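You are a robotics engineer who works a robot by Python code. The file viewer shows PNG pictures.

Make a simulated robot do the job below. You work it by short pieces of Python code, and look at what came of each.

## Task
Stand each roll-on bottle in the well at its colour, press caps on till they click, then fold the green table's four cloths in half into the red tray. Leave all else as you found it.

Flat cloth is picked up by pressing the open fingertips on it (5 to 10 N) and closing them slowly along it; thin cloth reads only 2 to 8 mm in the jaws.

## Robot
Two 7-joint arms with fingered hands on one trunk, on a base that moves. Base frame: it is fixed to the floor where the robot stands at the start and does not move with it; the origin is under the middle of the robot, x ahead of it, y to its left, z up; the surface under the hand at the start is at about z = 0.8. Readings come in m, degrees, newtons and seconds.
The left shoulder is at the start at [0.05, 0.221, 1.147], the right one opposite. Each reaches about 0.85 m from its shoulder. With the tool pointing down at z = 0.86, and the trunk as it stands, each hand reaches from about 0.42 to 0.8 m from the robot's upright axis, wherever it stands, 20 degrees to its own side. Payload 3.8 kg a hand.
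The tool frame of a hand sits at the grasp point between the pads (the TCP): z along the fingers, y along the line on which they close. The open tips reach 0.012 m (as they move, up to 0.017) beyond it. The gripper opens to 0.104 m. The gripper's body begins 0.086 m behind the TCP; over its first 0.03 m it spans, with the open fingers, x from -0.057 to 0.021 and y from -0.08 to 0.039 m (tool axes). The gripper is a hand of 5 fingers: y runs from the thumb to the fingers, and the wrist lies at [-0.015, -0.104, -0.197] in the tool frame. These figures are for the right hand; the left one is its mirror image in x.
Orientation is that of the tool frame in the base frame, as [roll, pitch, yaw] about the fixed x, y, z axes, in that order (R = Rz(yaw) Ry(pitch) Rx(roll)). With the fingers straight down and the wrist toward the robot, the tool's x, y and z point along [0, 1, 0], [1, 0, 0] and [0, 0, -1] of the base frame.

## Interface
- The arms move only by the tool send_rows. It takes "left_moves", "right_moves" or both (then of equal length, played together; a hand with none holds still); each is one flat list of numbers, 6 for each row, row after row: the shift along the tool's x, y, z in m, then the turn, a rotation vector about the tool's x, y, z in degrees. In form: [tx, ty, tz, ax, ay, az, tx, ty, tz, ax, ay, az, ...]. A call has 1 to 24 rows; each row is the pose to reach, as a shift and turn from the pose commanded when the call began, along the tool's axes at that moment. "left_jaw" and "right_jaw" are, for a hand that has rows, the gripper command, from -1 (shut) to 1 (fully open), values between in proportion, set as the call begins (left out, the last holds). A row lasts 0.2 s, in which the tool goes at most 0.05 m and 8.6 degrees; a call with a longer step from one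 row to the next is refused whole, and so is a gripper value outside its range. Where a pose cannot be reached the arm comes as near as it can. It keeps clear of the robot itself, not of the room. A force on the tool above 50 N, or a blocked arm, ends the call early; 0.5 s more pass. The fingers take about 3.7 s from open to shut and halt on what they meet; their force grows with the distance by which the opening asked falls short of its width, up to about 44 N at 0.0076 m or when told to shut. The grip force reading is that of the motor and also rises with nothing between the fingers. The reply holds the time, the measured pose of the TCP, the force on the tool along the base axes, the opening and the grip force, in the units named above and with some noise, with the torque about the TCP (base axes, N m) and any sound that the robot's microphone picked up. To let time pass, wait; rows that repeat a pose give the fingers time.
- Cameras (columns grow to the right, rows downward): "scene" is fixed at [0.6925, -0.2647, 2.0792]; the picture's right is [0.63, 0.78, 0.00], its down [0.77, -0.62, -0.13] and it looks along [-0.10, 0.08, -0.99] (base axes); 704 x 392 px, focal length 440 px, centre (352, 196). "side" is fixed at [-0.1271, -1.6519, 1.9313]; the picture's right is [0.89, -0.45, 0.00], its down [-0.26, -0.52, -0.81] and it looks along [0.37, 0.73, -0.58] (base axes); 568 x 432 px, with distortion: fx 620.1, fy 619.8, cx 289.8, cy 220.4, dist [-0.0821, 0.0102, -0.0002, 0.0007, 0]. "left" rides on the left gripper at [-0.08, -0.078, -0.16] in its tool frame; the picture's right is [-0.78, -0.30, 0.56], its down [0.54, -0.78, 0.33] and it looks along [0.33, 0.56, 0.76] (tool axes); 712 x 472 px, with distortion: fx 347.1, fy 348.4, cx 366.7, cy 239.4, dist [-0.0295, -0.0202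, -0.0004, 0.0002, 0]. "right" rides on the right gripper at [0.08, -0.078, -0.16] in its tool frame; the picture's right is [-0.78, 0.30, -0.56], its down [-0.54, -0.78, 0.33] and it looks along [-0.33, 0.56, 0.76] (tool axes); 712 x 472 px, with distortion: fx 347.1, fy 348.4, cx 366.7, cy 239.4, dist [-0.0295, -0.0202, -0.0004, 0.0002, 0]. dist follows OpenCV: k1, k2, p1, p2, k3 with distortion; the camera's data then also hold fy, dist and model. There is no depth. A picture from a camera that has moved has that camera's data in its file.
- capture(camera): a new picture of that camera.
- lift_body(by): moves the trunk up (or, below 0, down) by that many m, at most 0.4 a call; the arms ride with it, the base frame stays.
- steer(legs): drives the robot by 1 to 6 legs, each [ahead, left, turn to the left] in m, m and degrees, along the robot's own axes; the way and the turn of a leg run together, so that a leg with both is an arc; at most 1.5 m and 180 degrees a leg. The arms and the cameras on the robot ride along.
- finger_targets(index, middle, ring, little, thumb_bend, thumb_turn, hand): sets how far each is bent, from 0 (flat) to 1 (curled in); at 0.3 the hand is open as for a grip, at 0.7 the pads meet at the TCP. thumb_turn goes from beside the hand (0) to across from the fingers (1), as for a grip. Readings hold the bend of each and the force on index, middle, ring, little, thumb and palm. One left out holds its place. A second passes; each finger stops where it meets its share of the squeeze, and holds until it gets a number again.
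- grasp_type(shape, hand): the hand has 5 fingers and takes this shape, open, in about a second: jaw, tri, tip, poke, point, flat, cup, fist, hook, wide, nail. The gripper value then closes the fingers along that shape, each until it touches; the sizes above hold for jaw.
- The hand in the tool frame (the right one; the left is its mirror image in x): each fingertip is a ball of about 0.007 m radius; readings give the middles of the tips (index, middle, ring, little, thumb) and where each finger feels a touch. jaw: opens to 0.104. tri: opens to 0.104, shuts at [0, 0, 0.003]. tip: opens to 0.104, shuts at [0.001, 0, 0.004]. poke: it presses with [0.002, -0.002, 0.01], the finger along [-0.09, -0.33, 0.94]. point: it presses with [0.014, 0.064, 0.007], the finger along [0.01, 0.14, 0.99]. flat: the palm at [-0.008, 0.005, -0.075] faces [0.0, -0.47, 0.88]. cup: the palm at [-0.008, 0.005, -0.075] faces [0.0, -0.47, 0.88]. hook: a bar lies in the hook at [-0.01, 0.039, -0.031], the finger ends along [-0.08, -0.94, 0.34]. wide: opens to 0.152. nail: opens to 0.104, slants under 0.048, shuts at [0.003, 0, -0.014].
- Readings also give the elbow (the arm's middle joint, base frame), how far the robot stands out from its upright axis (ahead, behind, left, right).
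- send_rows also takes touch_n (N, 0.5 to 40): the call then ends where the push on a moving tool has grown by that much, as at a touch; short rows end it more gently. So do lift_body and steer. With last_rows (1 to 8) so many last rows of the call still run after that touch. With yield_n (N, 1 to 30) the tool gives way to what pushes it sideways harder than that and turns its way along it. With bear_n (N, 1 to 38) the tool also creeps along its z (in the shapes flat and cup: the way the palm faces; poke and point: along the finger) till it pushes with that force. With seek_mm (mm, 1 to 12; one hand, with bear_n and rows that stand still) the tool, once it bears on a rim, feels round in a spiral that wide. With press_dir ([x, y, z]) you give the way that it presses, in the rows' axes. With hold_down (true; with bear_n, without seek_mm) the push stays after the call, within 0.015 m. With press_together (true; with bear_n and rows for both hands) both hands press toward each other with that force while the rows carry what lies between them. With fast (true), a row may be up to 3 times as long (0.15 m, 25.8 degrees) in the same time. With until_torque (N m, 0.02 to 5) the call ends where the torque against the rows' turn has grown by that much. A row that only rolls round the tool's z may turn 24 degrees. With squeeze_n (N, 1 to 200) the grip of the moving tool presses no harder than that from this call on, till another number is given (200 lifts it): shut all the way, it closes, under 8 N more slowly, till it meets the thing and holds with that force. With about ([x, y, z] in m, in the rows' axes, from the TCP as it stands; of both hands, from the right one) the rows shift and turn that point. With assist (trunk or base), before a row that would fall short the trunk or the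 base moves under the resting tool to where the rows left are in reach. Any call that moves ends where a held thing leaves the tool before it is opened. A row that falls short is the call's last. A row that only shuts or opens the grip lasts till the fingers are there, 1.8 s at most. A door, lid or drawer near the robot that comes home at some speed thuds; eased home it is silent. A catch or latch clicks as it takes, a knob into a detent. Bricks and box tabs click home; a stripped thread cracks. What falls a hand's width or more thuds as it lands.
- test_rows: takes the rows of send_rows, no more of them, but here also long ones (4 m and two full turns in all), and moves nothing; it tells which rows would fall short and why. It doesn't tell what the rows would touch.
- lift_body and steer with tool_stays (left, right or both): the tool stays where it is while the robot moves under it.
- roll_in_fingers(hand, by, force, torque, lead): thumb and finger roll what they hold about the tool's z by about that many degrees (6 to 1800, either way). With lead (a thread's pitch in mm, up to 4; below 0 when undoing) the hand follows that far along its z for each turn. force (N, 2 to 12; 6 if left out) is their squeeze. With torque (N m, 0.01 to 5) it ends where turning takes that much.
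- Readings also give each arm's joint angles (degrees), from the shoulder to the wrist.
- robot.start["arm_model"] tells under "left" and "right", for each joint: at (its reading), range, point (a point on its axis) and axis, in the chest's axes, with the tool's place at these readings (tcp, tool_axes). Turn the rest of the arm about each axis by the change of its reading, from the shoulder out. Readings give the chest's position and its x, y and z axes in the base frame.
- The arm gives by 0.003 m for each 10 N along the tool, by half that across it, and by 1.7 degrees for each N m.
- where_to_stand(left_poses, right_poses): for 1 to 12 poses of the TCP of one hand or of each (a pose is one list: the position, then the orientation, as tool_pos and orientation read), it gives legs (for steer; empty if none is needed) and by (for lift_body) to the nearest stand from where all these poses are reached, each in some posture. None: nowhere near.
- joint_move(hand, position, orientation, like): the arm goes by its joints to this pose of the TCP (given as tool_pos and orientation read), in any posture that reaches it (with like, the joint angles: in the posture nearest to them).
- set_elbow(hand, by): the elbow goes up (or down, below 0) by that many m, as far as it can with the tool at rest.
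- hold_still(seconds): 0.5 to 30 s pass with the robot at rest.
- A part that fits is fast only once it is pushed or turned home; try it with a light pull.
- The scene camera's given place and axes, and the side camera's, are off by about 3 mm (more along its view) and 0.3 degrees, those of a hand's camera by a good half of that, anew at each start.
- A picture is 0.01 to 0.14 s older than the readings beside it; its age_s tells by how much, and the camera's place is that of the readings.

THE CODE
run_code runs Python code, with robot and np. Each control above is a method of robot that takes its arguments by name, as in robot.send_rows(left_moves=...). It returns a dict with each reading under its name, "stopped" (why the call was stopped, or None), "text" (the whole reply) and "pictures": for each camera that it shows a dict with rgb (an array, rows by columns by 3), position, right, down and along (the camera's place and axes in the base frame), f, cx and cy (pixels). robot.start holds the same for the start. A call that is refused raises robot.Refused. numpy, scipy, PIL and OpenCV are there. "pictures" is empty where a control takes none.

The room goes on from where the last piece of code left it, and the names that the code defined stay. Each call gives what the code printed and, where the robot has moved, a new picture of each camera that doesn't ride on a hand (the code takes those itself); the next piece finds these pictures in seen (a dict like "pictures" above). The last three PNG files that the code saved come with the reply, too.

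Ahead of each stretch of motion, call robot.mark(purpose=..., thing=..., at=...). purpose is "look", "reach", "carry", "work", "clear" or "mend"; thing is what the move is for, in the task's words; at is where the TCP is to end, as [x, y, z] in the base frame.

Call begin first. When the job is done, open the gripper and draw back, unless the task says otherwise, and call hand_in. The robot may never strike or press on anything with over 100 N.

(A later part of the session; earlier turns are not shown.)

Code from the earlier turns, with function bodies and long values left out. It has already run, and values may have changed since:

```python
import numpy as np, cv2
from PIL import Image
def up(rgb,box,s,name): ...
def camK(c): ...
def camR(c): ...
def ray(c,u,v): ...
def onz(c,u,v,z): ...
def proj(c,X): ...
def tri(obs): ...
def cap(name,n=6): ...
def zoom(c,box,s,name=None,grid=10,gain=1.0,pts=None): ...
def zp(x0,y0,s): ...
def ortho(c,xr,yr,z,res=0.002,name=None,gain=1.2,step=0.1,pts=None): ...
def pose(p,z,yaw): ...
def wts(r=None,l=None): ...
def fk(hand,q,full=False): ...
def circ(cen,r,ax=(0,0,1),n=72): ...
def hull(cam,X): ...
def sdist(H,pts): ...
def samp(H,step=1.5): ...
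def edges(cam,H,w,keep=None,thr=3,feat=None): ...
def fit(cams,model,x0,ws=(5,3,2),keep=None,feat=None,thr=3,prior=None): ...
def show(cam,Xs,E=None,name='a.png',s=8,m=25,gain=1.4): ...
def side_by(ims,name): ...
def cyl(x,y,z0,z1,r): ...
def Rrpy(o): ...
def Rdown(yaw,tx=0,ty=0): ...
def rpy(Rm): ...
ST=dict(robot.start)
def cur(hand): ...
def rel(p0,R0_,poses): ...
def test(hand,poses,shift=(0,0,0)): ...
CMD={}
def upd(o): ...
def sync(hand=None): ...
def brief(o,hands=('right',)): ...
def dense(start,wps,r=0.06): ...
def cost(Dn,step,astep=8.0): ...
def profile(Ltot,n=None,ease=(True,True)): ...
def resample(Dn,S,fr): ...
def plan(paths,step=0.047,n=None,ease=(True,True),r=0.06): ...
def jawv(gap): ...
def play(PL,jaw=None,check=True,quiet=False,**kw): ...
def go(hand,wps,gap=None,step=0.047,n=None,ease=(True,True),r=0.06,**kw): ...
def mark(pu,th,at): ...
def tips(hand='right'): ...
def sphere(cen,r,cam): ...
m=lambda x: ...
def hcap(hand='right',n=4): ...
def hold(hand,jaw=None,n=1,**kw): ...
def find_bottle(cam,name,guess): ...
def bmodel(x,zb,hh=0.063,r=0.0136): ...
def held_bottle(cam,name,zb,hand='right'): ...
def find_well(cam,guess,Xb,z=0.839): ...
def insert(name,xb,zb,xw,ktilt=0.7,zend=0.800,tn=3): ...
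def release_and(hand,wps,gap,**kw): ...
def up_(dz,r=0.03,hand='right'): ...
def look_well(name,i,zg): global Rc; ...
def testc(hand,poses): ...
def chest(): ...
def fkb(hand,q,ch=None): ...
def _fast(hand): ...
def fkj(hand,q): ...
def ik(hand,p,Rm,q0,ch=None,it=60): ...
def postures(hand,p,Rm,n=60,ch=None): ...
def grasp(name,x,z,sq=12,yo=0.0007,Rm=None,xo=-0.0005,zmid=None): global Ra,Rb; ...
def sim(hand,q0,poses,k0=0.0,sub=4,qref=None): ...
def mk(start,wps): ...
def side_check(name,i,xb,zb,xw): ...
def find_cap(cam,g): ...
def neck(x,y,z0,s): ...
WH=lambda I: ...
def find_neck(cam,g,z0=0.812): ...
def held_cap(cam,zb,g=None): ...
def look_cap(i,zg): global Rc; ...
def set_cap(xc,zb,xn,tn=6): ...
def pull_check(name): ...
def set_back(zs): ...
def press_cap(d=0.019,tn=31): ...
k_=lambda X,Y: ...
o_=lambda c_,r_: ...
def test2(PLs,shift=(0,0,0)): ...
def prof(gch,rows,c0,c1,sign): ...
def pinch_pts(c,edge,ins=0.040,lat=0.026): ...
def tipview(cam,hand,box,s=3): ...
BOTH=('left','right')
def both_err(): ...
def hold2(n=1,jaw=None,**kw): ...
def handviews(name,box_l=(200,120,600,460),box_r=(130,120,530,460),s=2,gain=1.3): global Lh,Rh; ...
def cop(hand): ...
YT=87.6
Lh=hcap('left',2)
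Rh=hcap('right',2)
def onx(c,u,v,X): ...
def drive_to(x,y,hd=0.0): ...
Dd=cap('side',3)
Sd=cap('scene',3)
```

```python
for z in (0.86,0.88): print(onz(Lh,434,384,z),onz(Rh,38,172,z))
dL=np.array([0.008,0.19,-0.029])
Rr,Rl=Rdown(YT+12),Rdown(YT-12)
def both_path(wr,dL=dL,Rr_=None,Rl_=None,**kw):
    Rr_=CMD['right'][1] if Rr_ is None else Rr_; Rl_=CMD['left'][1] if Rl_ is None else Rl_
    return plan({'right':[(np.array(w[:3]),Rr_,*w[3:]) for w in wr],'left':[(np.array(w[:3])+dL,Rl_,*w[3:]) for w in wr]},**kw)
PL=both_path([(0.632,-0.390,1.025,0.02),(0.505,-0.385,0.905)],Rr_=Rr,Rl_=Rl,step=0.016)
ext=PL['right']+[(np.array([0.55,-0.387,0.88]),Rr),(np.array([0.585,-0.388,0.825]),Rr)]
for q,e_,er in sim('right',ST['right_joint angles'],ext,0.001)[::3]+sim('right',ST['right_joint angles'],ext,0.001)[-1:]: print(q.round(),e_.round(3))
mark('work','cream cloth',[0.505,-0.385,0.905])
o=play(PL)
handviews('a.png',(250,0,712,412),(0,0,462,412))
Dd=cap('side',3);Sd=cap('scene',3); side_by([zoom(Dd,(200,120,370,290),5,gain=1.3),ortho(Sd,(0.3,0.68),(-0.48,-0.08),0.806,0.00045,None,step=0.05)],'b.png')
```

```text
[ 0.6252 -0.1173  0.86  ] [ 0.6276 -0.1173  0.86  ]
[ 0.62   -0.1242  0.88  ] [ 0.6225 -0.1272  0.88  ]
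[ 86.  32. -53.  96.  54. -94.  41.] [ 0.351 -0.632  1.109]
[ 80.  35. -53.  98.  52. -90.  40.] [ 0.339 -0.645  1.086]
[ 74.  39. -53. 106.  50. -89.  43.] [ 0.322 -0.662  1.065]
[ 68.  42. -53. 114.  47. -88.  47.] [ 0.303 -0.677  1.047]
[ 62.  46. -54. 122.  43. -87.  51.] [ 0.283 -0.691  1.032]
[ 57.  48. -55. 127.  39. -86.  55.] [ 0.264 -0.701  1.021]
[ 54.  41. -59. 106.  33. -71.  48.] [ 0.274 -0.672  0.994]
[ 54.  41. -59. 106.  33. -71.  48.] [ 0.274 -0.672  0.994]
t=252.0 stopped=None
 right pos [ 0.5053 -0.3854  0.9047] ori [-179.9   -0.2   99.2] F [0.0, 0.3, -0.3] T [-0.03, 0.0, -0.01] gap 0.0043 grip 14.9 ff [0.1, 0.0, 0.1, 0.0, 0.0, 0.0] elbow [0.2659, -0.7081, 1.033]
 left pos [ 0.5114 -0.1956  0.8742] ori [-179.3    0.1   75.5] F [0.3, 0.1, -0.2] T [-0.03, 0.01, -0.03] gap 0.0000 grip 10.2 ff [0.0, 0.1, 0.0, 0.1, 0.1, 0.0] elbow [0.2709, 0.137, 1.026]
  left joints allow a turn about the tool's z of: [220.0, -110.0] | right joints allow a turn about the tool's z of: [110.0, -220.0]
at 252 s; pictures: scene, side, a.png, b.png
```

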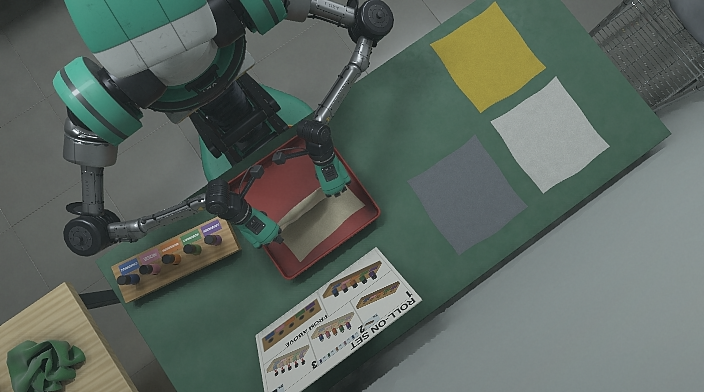

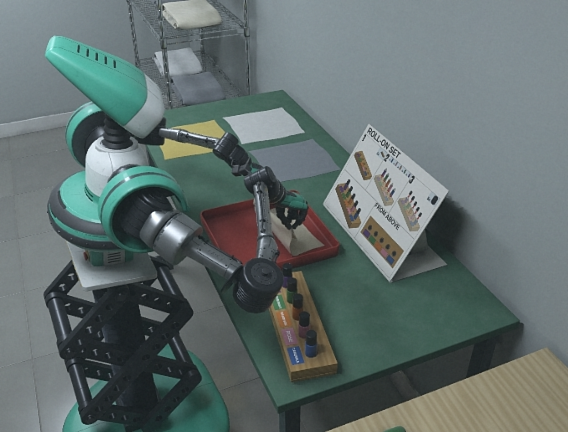

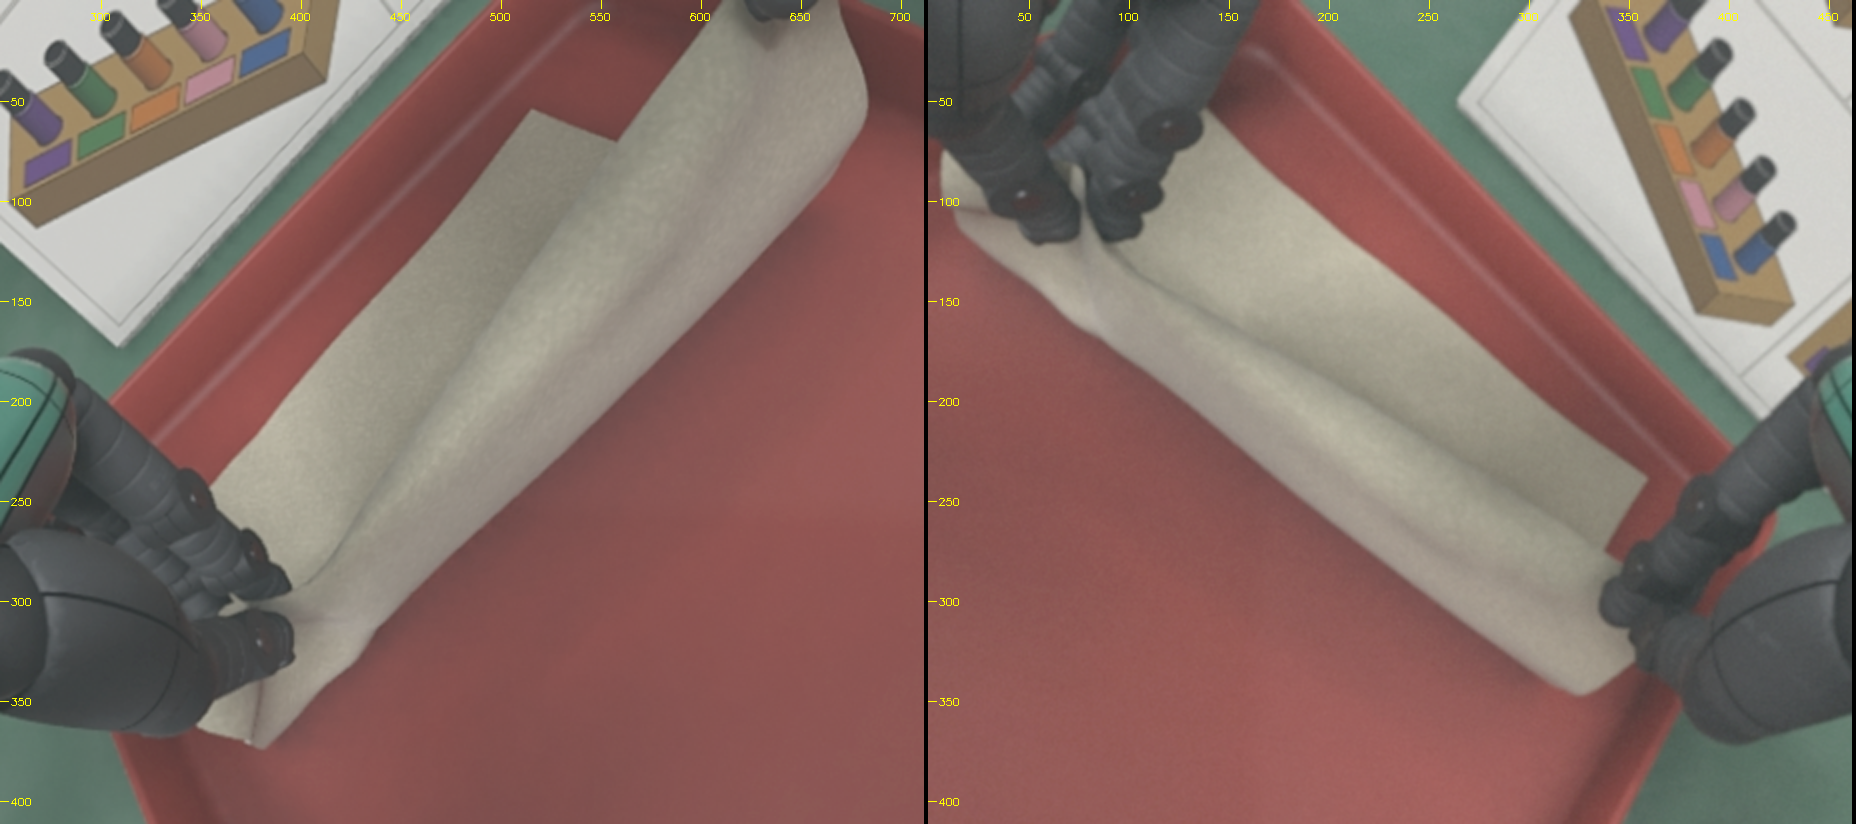

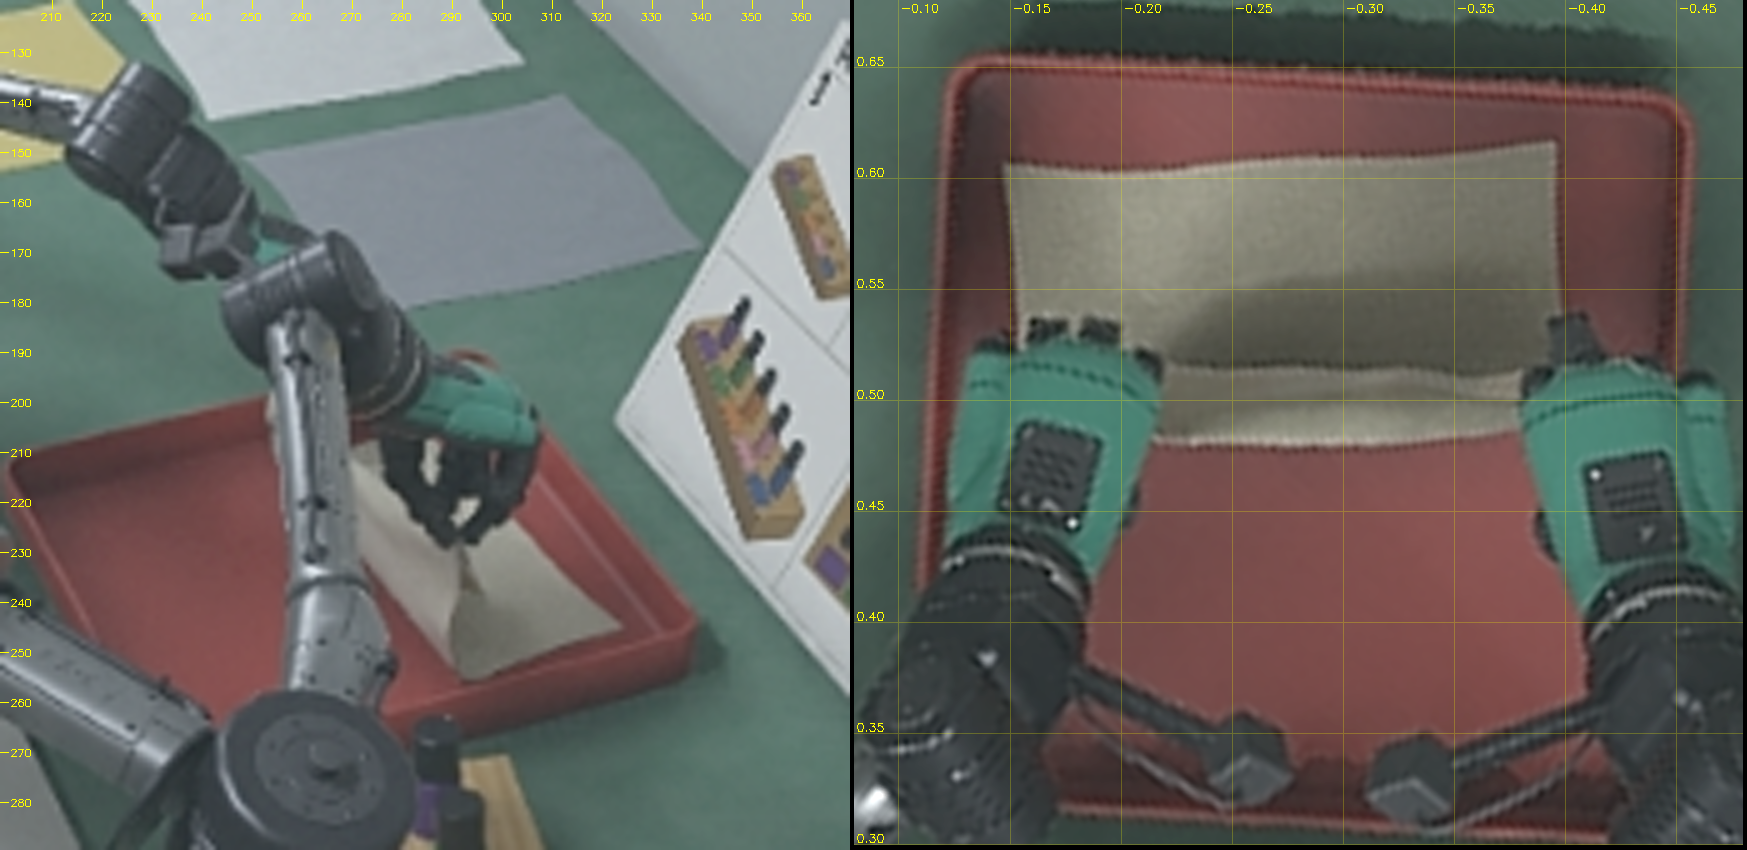

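```python
PL=plan({'right':[([0.55,-0.377,0.895],Rr,0.03),([0.596,-0.371,0.858],Rr)],'left':[([0.545,-0.187,0.886],Rl,0.03),([0.583,-0.182,0.878],Rl)]},step=0.016)
mark('work','cream cloth',[0.596,-0.371,0.858])
o=play(PL)
def trayview(name='b.png',sb=(240,180,350,290)):
    global Dd,Sd
    Dd=cap('side',3);Sd=cap('scene',3); side_by([zoom(Dd,sb,7,gain=1.3),ortho(Sd,(0.3,0.68),(-0.48,-0.08),0.806,0.00045,None,step=0.05)],name)
handviews('a.png',(250,0,712,412),(0,0,462,412));trayview()
```

```text
t=254.4 stopped=None
 right pos [ 0.5969 -0.3709  0.858 ] ori [180.   -0.2  99.3] F [0.0, 0.3, -0.3] T [-0.04, -0.02, 0.0] gap 0.0043 grip 14.7 ff [0.1, 0.1, 0.1, 0.1, 0.1, 0.1] elbow [0.2992, -0.664, 1.0181]
 left pos [ 0.5817 -0.1827  0.8761] ori [-179.8   -0.1   75.4] F [0.3, 0.1, 0.2] T [-0.02, 0.05, -0.03] gap 0.0000 grip 10.4 ff [0.1, 0.0, 0.0, 0.1, 0.1, 0.0] elbow [0.2911, 0.1198, 1.033]
  left joints allow a turn about the tool's z of: [190.0, -140.0] | right joints allow a turn about the tool's z of: [150.0, -150.0]
at 254 s; pictures: scene, side, a.png, b.png
```

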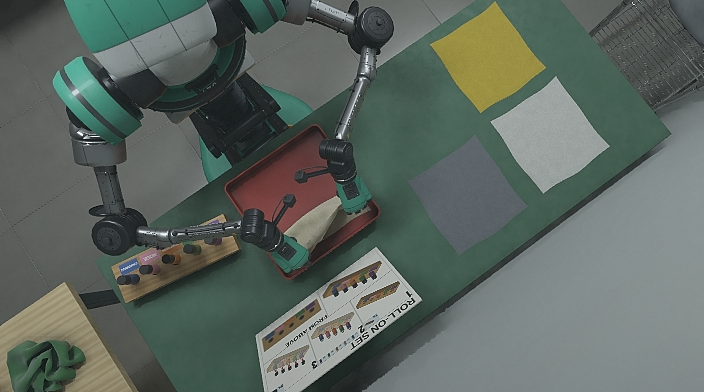

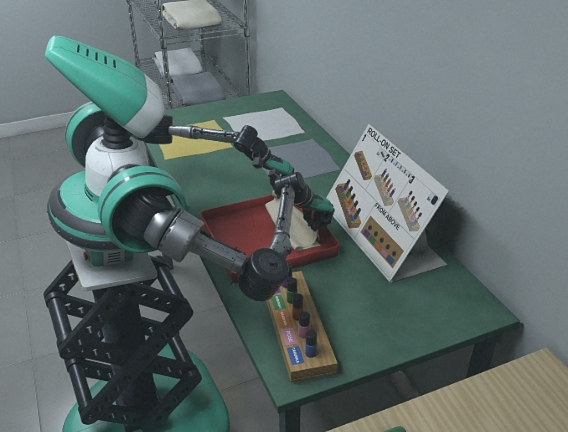

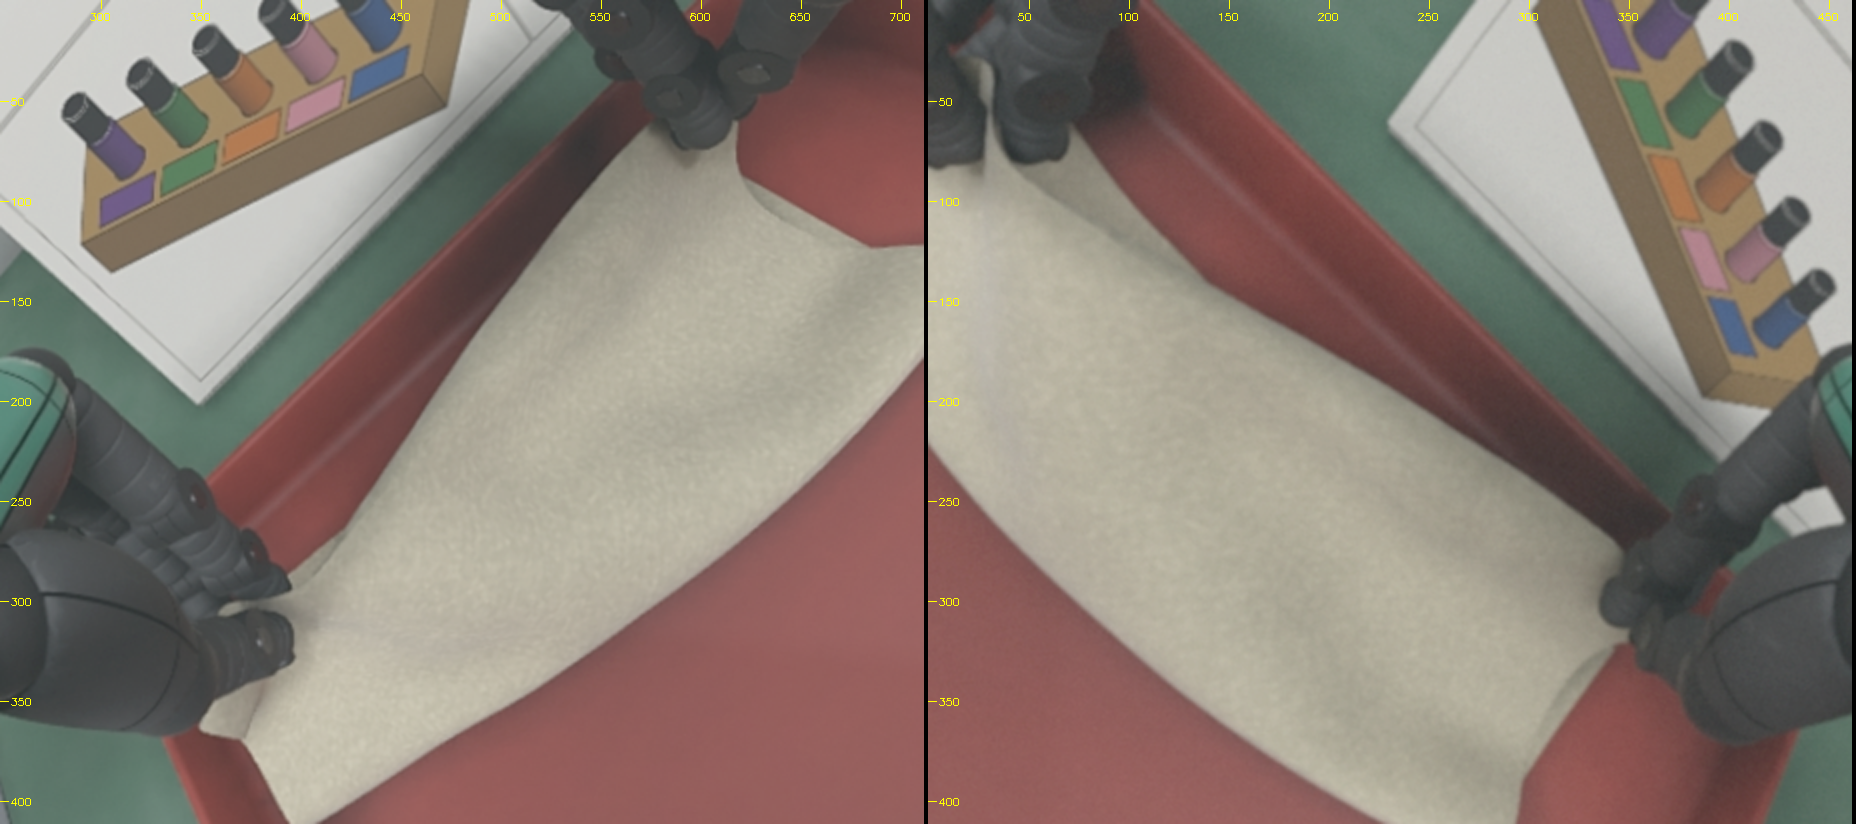

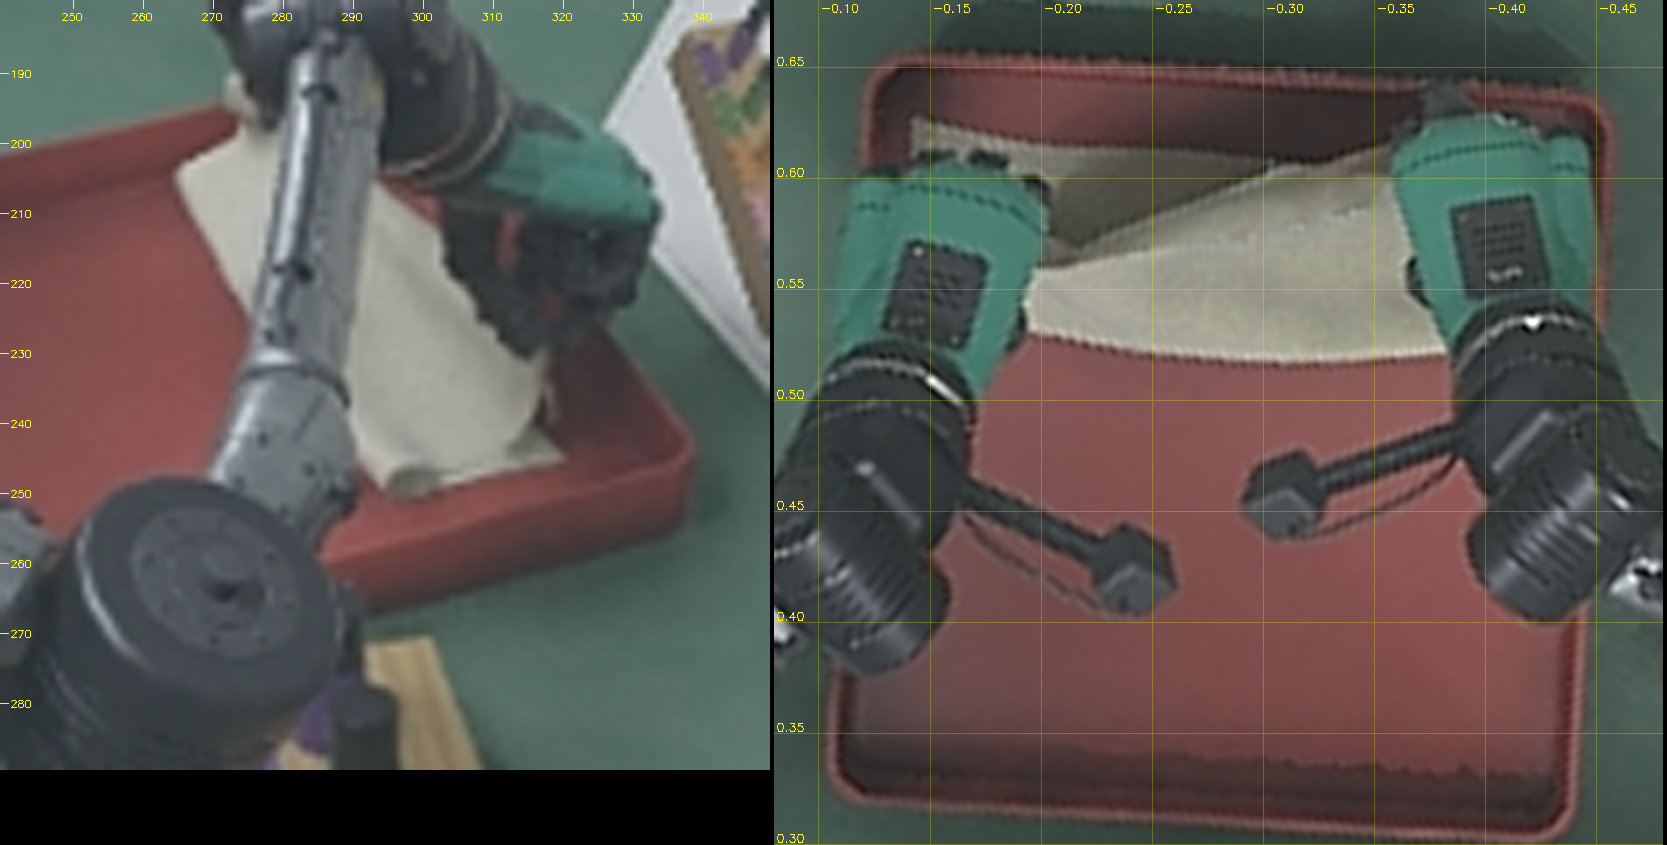

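```python
PL=plan({'right':[([0.600,-0.371,0.858],Rr)],'left':[([0.60,-0.181,0.886],Rl,0.01),([0.624,-0.180,0.884],Rl)]},step=0.012)
mark('work','cream cloth',[0.624,-0.180,0.884])
o=play(PL)
handviews('a.png',(250,0,712,412),(0,0,462,412));trayview()
```

```text
t=255.9 stopped=None
 right pos [ 0.6007 -0.3714  0.8585] ori [180.   -0.2  99.3] F [0.0, 0.4, -0.2] T [-0.04, -0.01, -0.02] gap 0.0043 grip 14.9 ff [0.0, 0.0, 0.0, 0.0, 0.0, 0.1] elbow [0.3, -0.6619, 1.0179]
 left pos [ 0.6227 -0.1808  0.8813] ori [-179.7   -0.1   75.4] F [0.2, 0.1, 0.1] T [-0.01, 0.05, -0.02] gap 0.0000 grip 9.8 ff [0.0, 0.0, 0.1, 0.1, 0.1, 0.0] elbow [0.3071, 0.1017, 1.0358]
  left joints allow a turn about the tool's z of: [110.0, -130.0] | right joints allow a turn about the tool's z of: [150.0, -140.0]
at 256 s; pictures: scene, side, a.png, b.png
```

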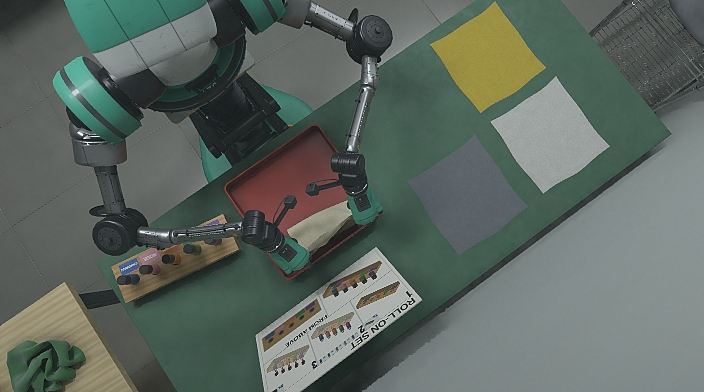

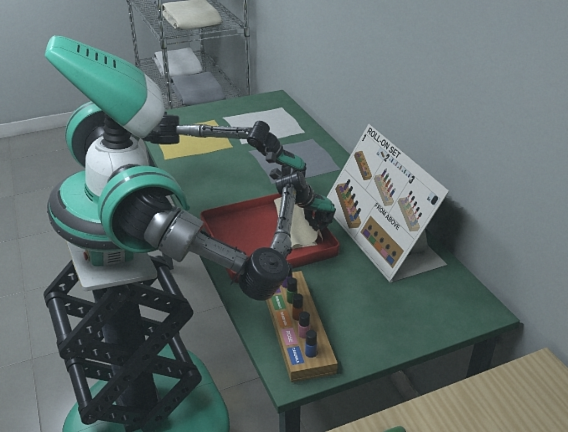

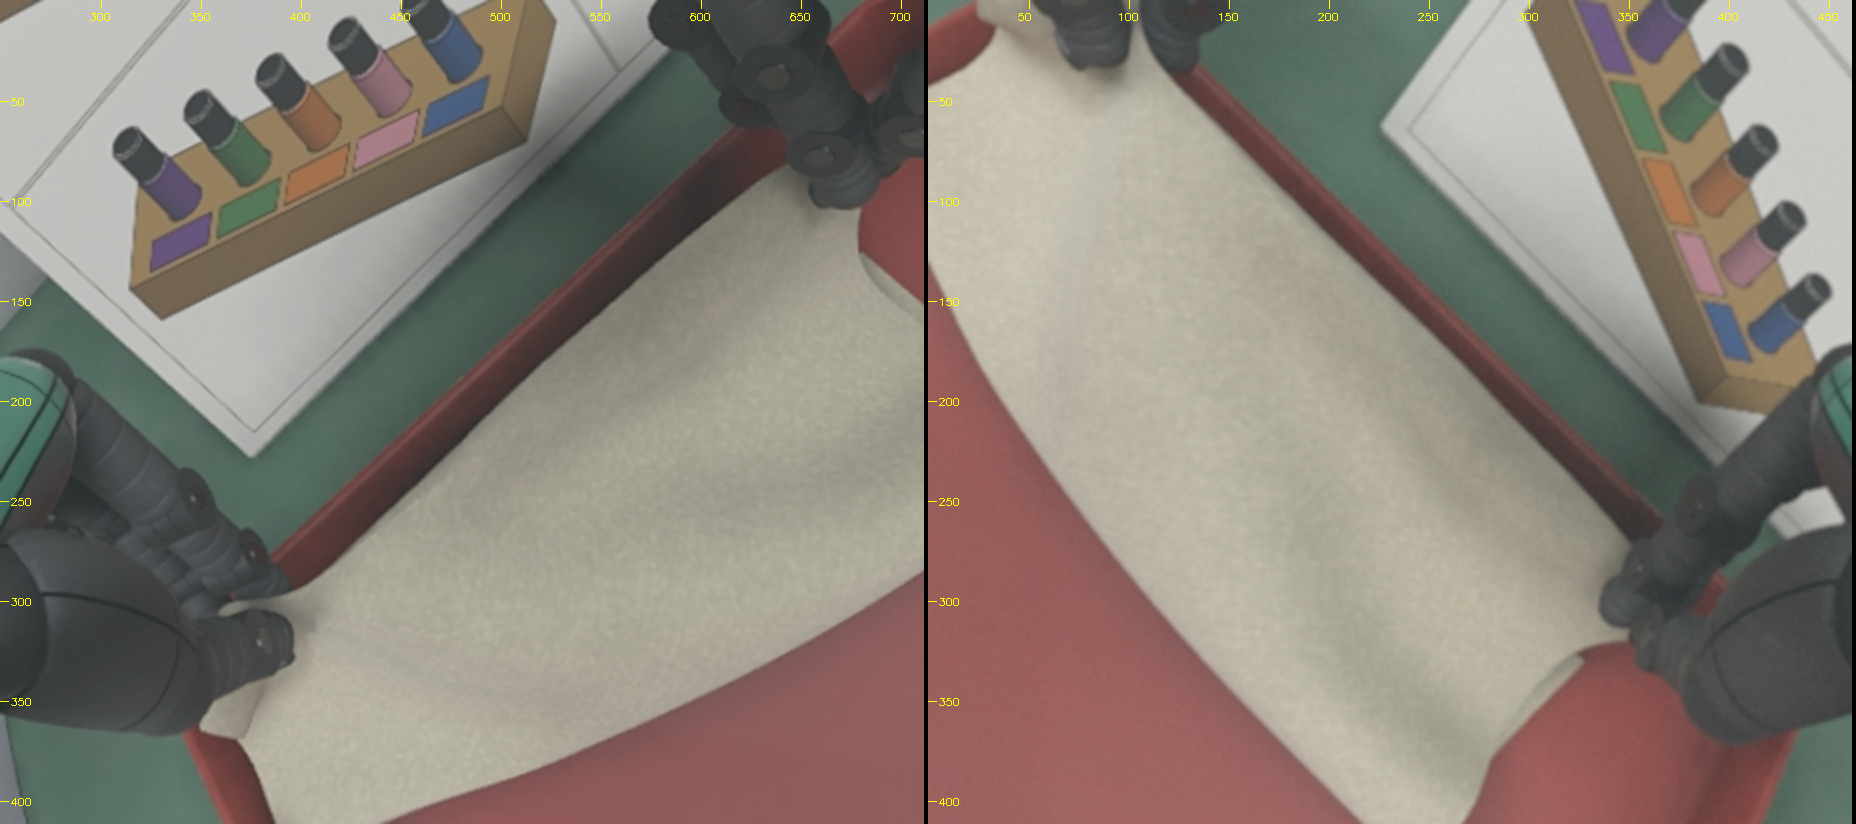

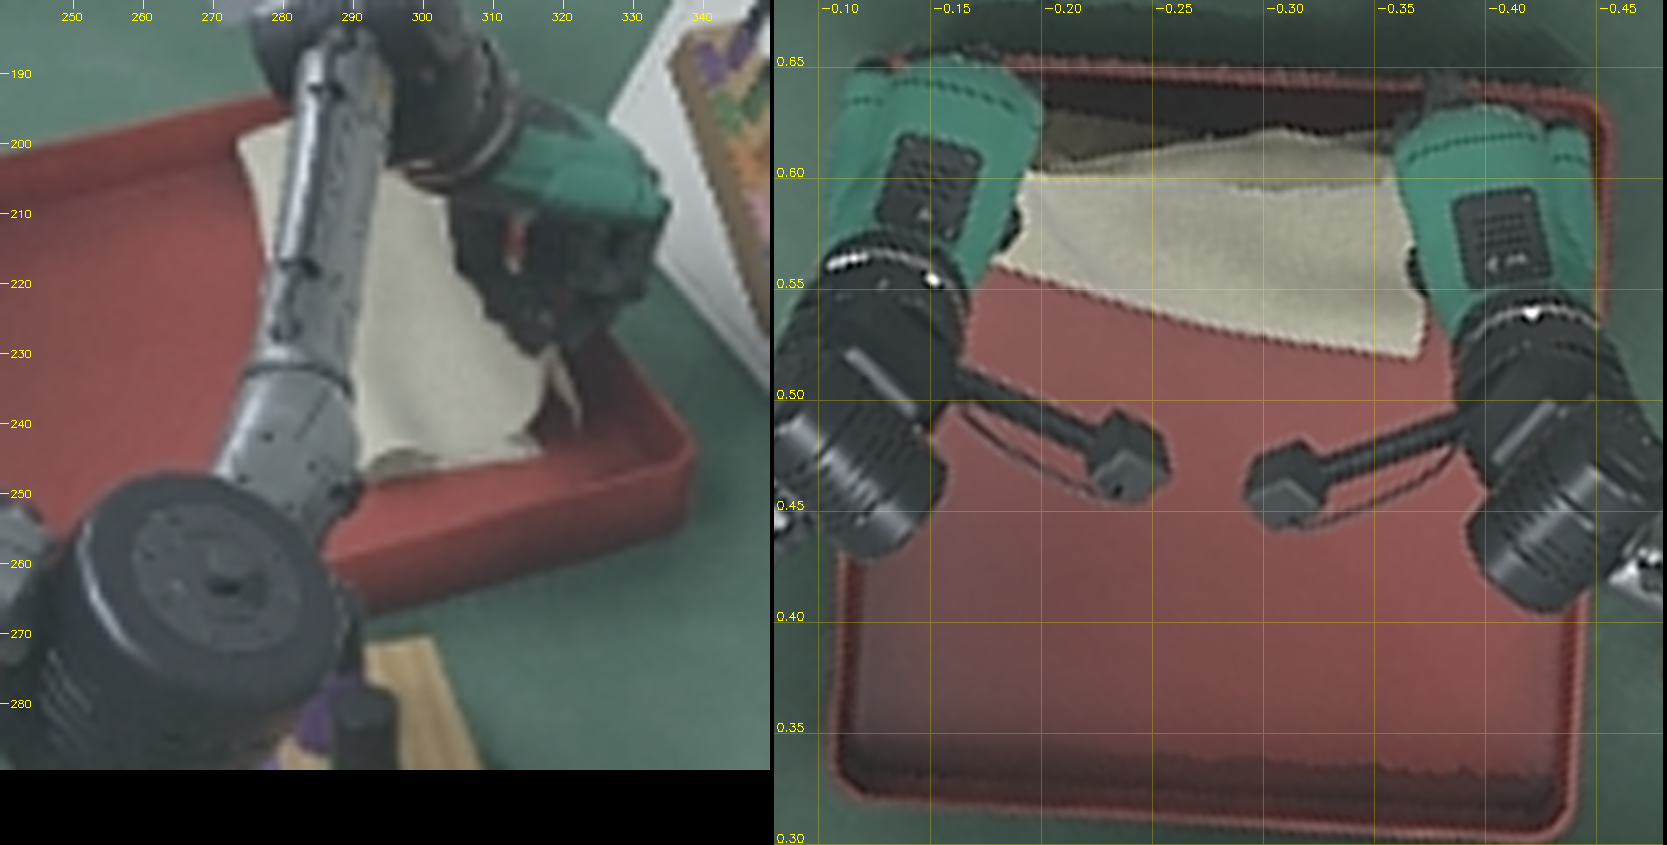

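```python
trayview('b.png'); handviews('a.png')
print(CMD['right'][0],CMD['left'][0]); print(ST['robot x, y, heading'])
Image.fromarray(np.vstack([np.pad(Sd['rgb'],((0,0),(0,0),(0,0)))])).save('c.png')
```

```text
[ 0.6   -0.371  0.858] [ 0.624 -0.18   0.884]
[0.0409, -0.2814, 0.4]
at 256 s; pictures: b.png, a.png, c.png
```

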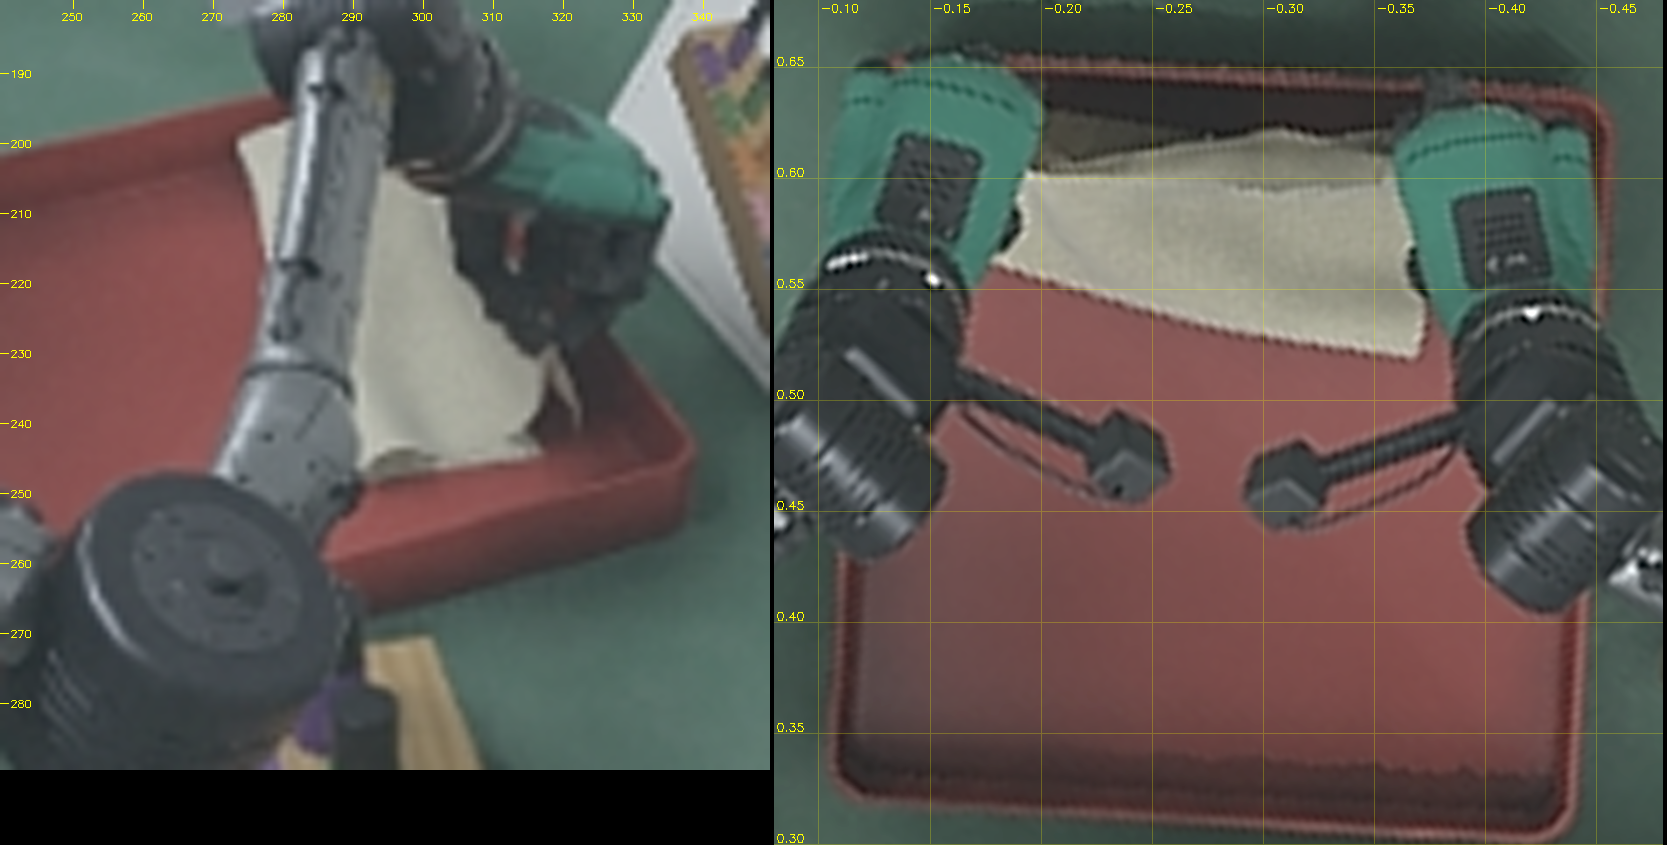

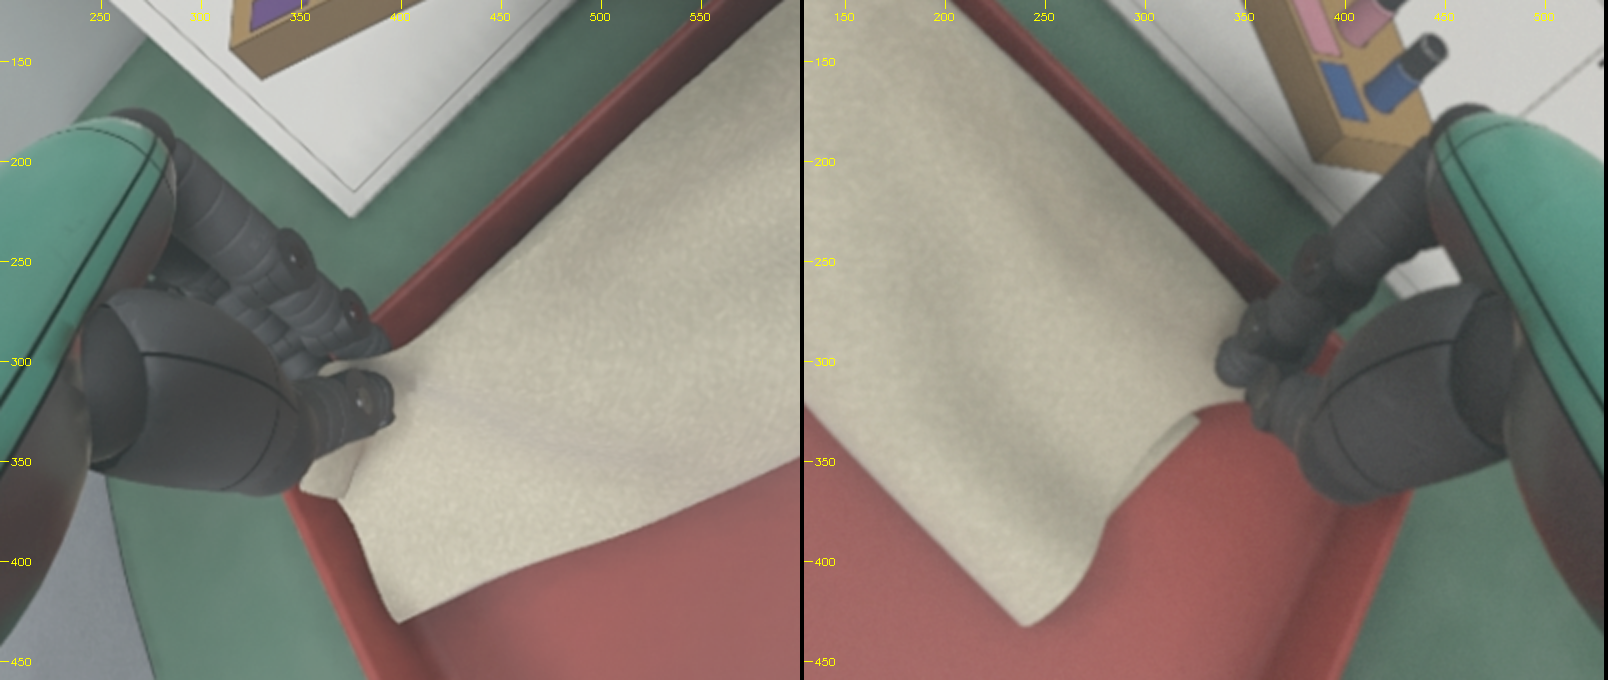

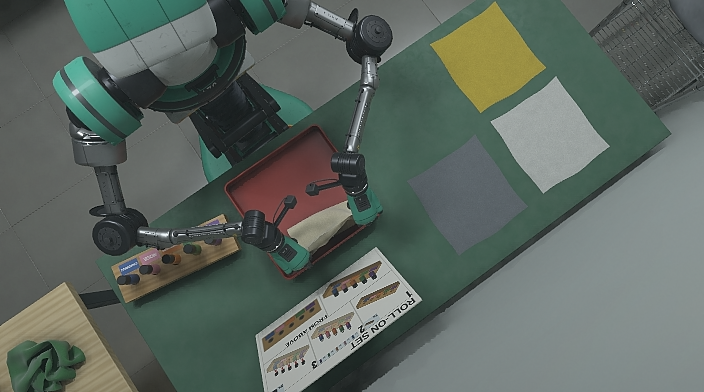

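```python
mark('work','cream cloth',(0.574,-0.371,0.822))
Rr=CMD['right'][1];Rl=CMD['left'][1]
PL=plan({'right':[(np.array([0.600,-0.371,0.850]),Rr,0.005),(np.array([0.574,-0.371,0.823]),Rr)],
         'left':[(np.array([0.623,-0.181,0.870]),Rl,0.005),(np.array([0.568,-0.181,0.827]),Rl)]},step=0.012)
print(len(PL['right']))
o=play(PL)
trayview('b.png'); handviews('a.png')
```

```text
9
t=258.2 stopped=None
 right pos [ 0.5748 -0.3709  0.8233] ori [180.   -0.2  99.3] F [0.2, 0.3, -0.1] T [-0.02, 0.0, -0.02] gap 0.0043 grip 15.0 ff [0.0, 0.0, 0.0, 0.0, 0.0, 0.1] elbow [0.2828, -0.6709, 1.003]
 left pos [ 0.5669 -0.1816  0.8262] ori [-179.9   -0.2   75.4] F [1.1, -0.1, 1.8] T [-0.02, 0.06, -0.05] gap 0.0000 grip 9.7 ff [0.1, 0.0, 0.0, 0.0, 0.0, 0.1] elbow [0.2759, 0.125, 1.016]
  left joints allow a turn about the tool's z of: [190.0, -140.0] | right joints allow a turn about the tool's z of: [130.0, -190.0]
at 258 s; pictures: scene, side, b.png, a.png
```

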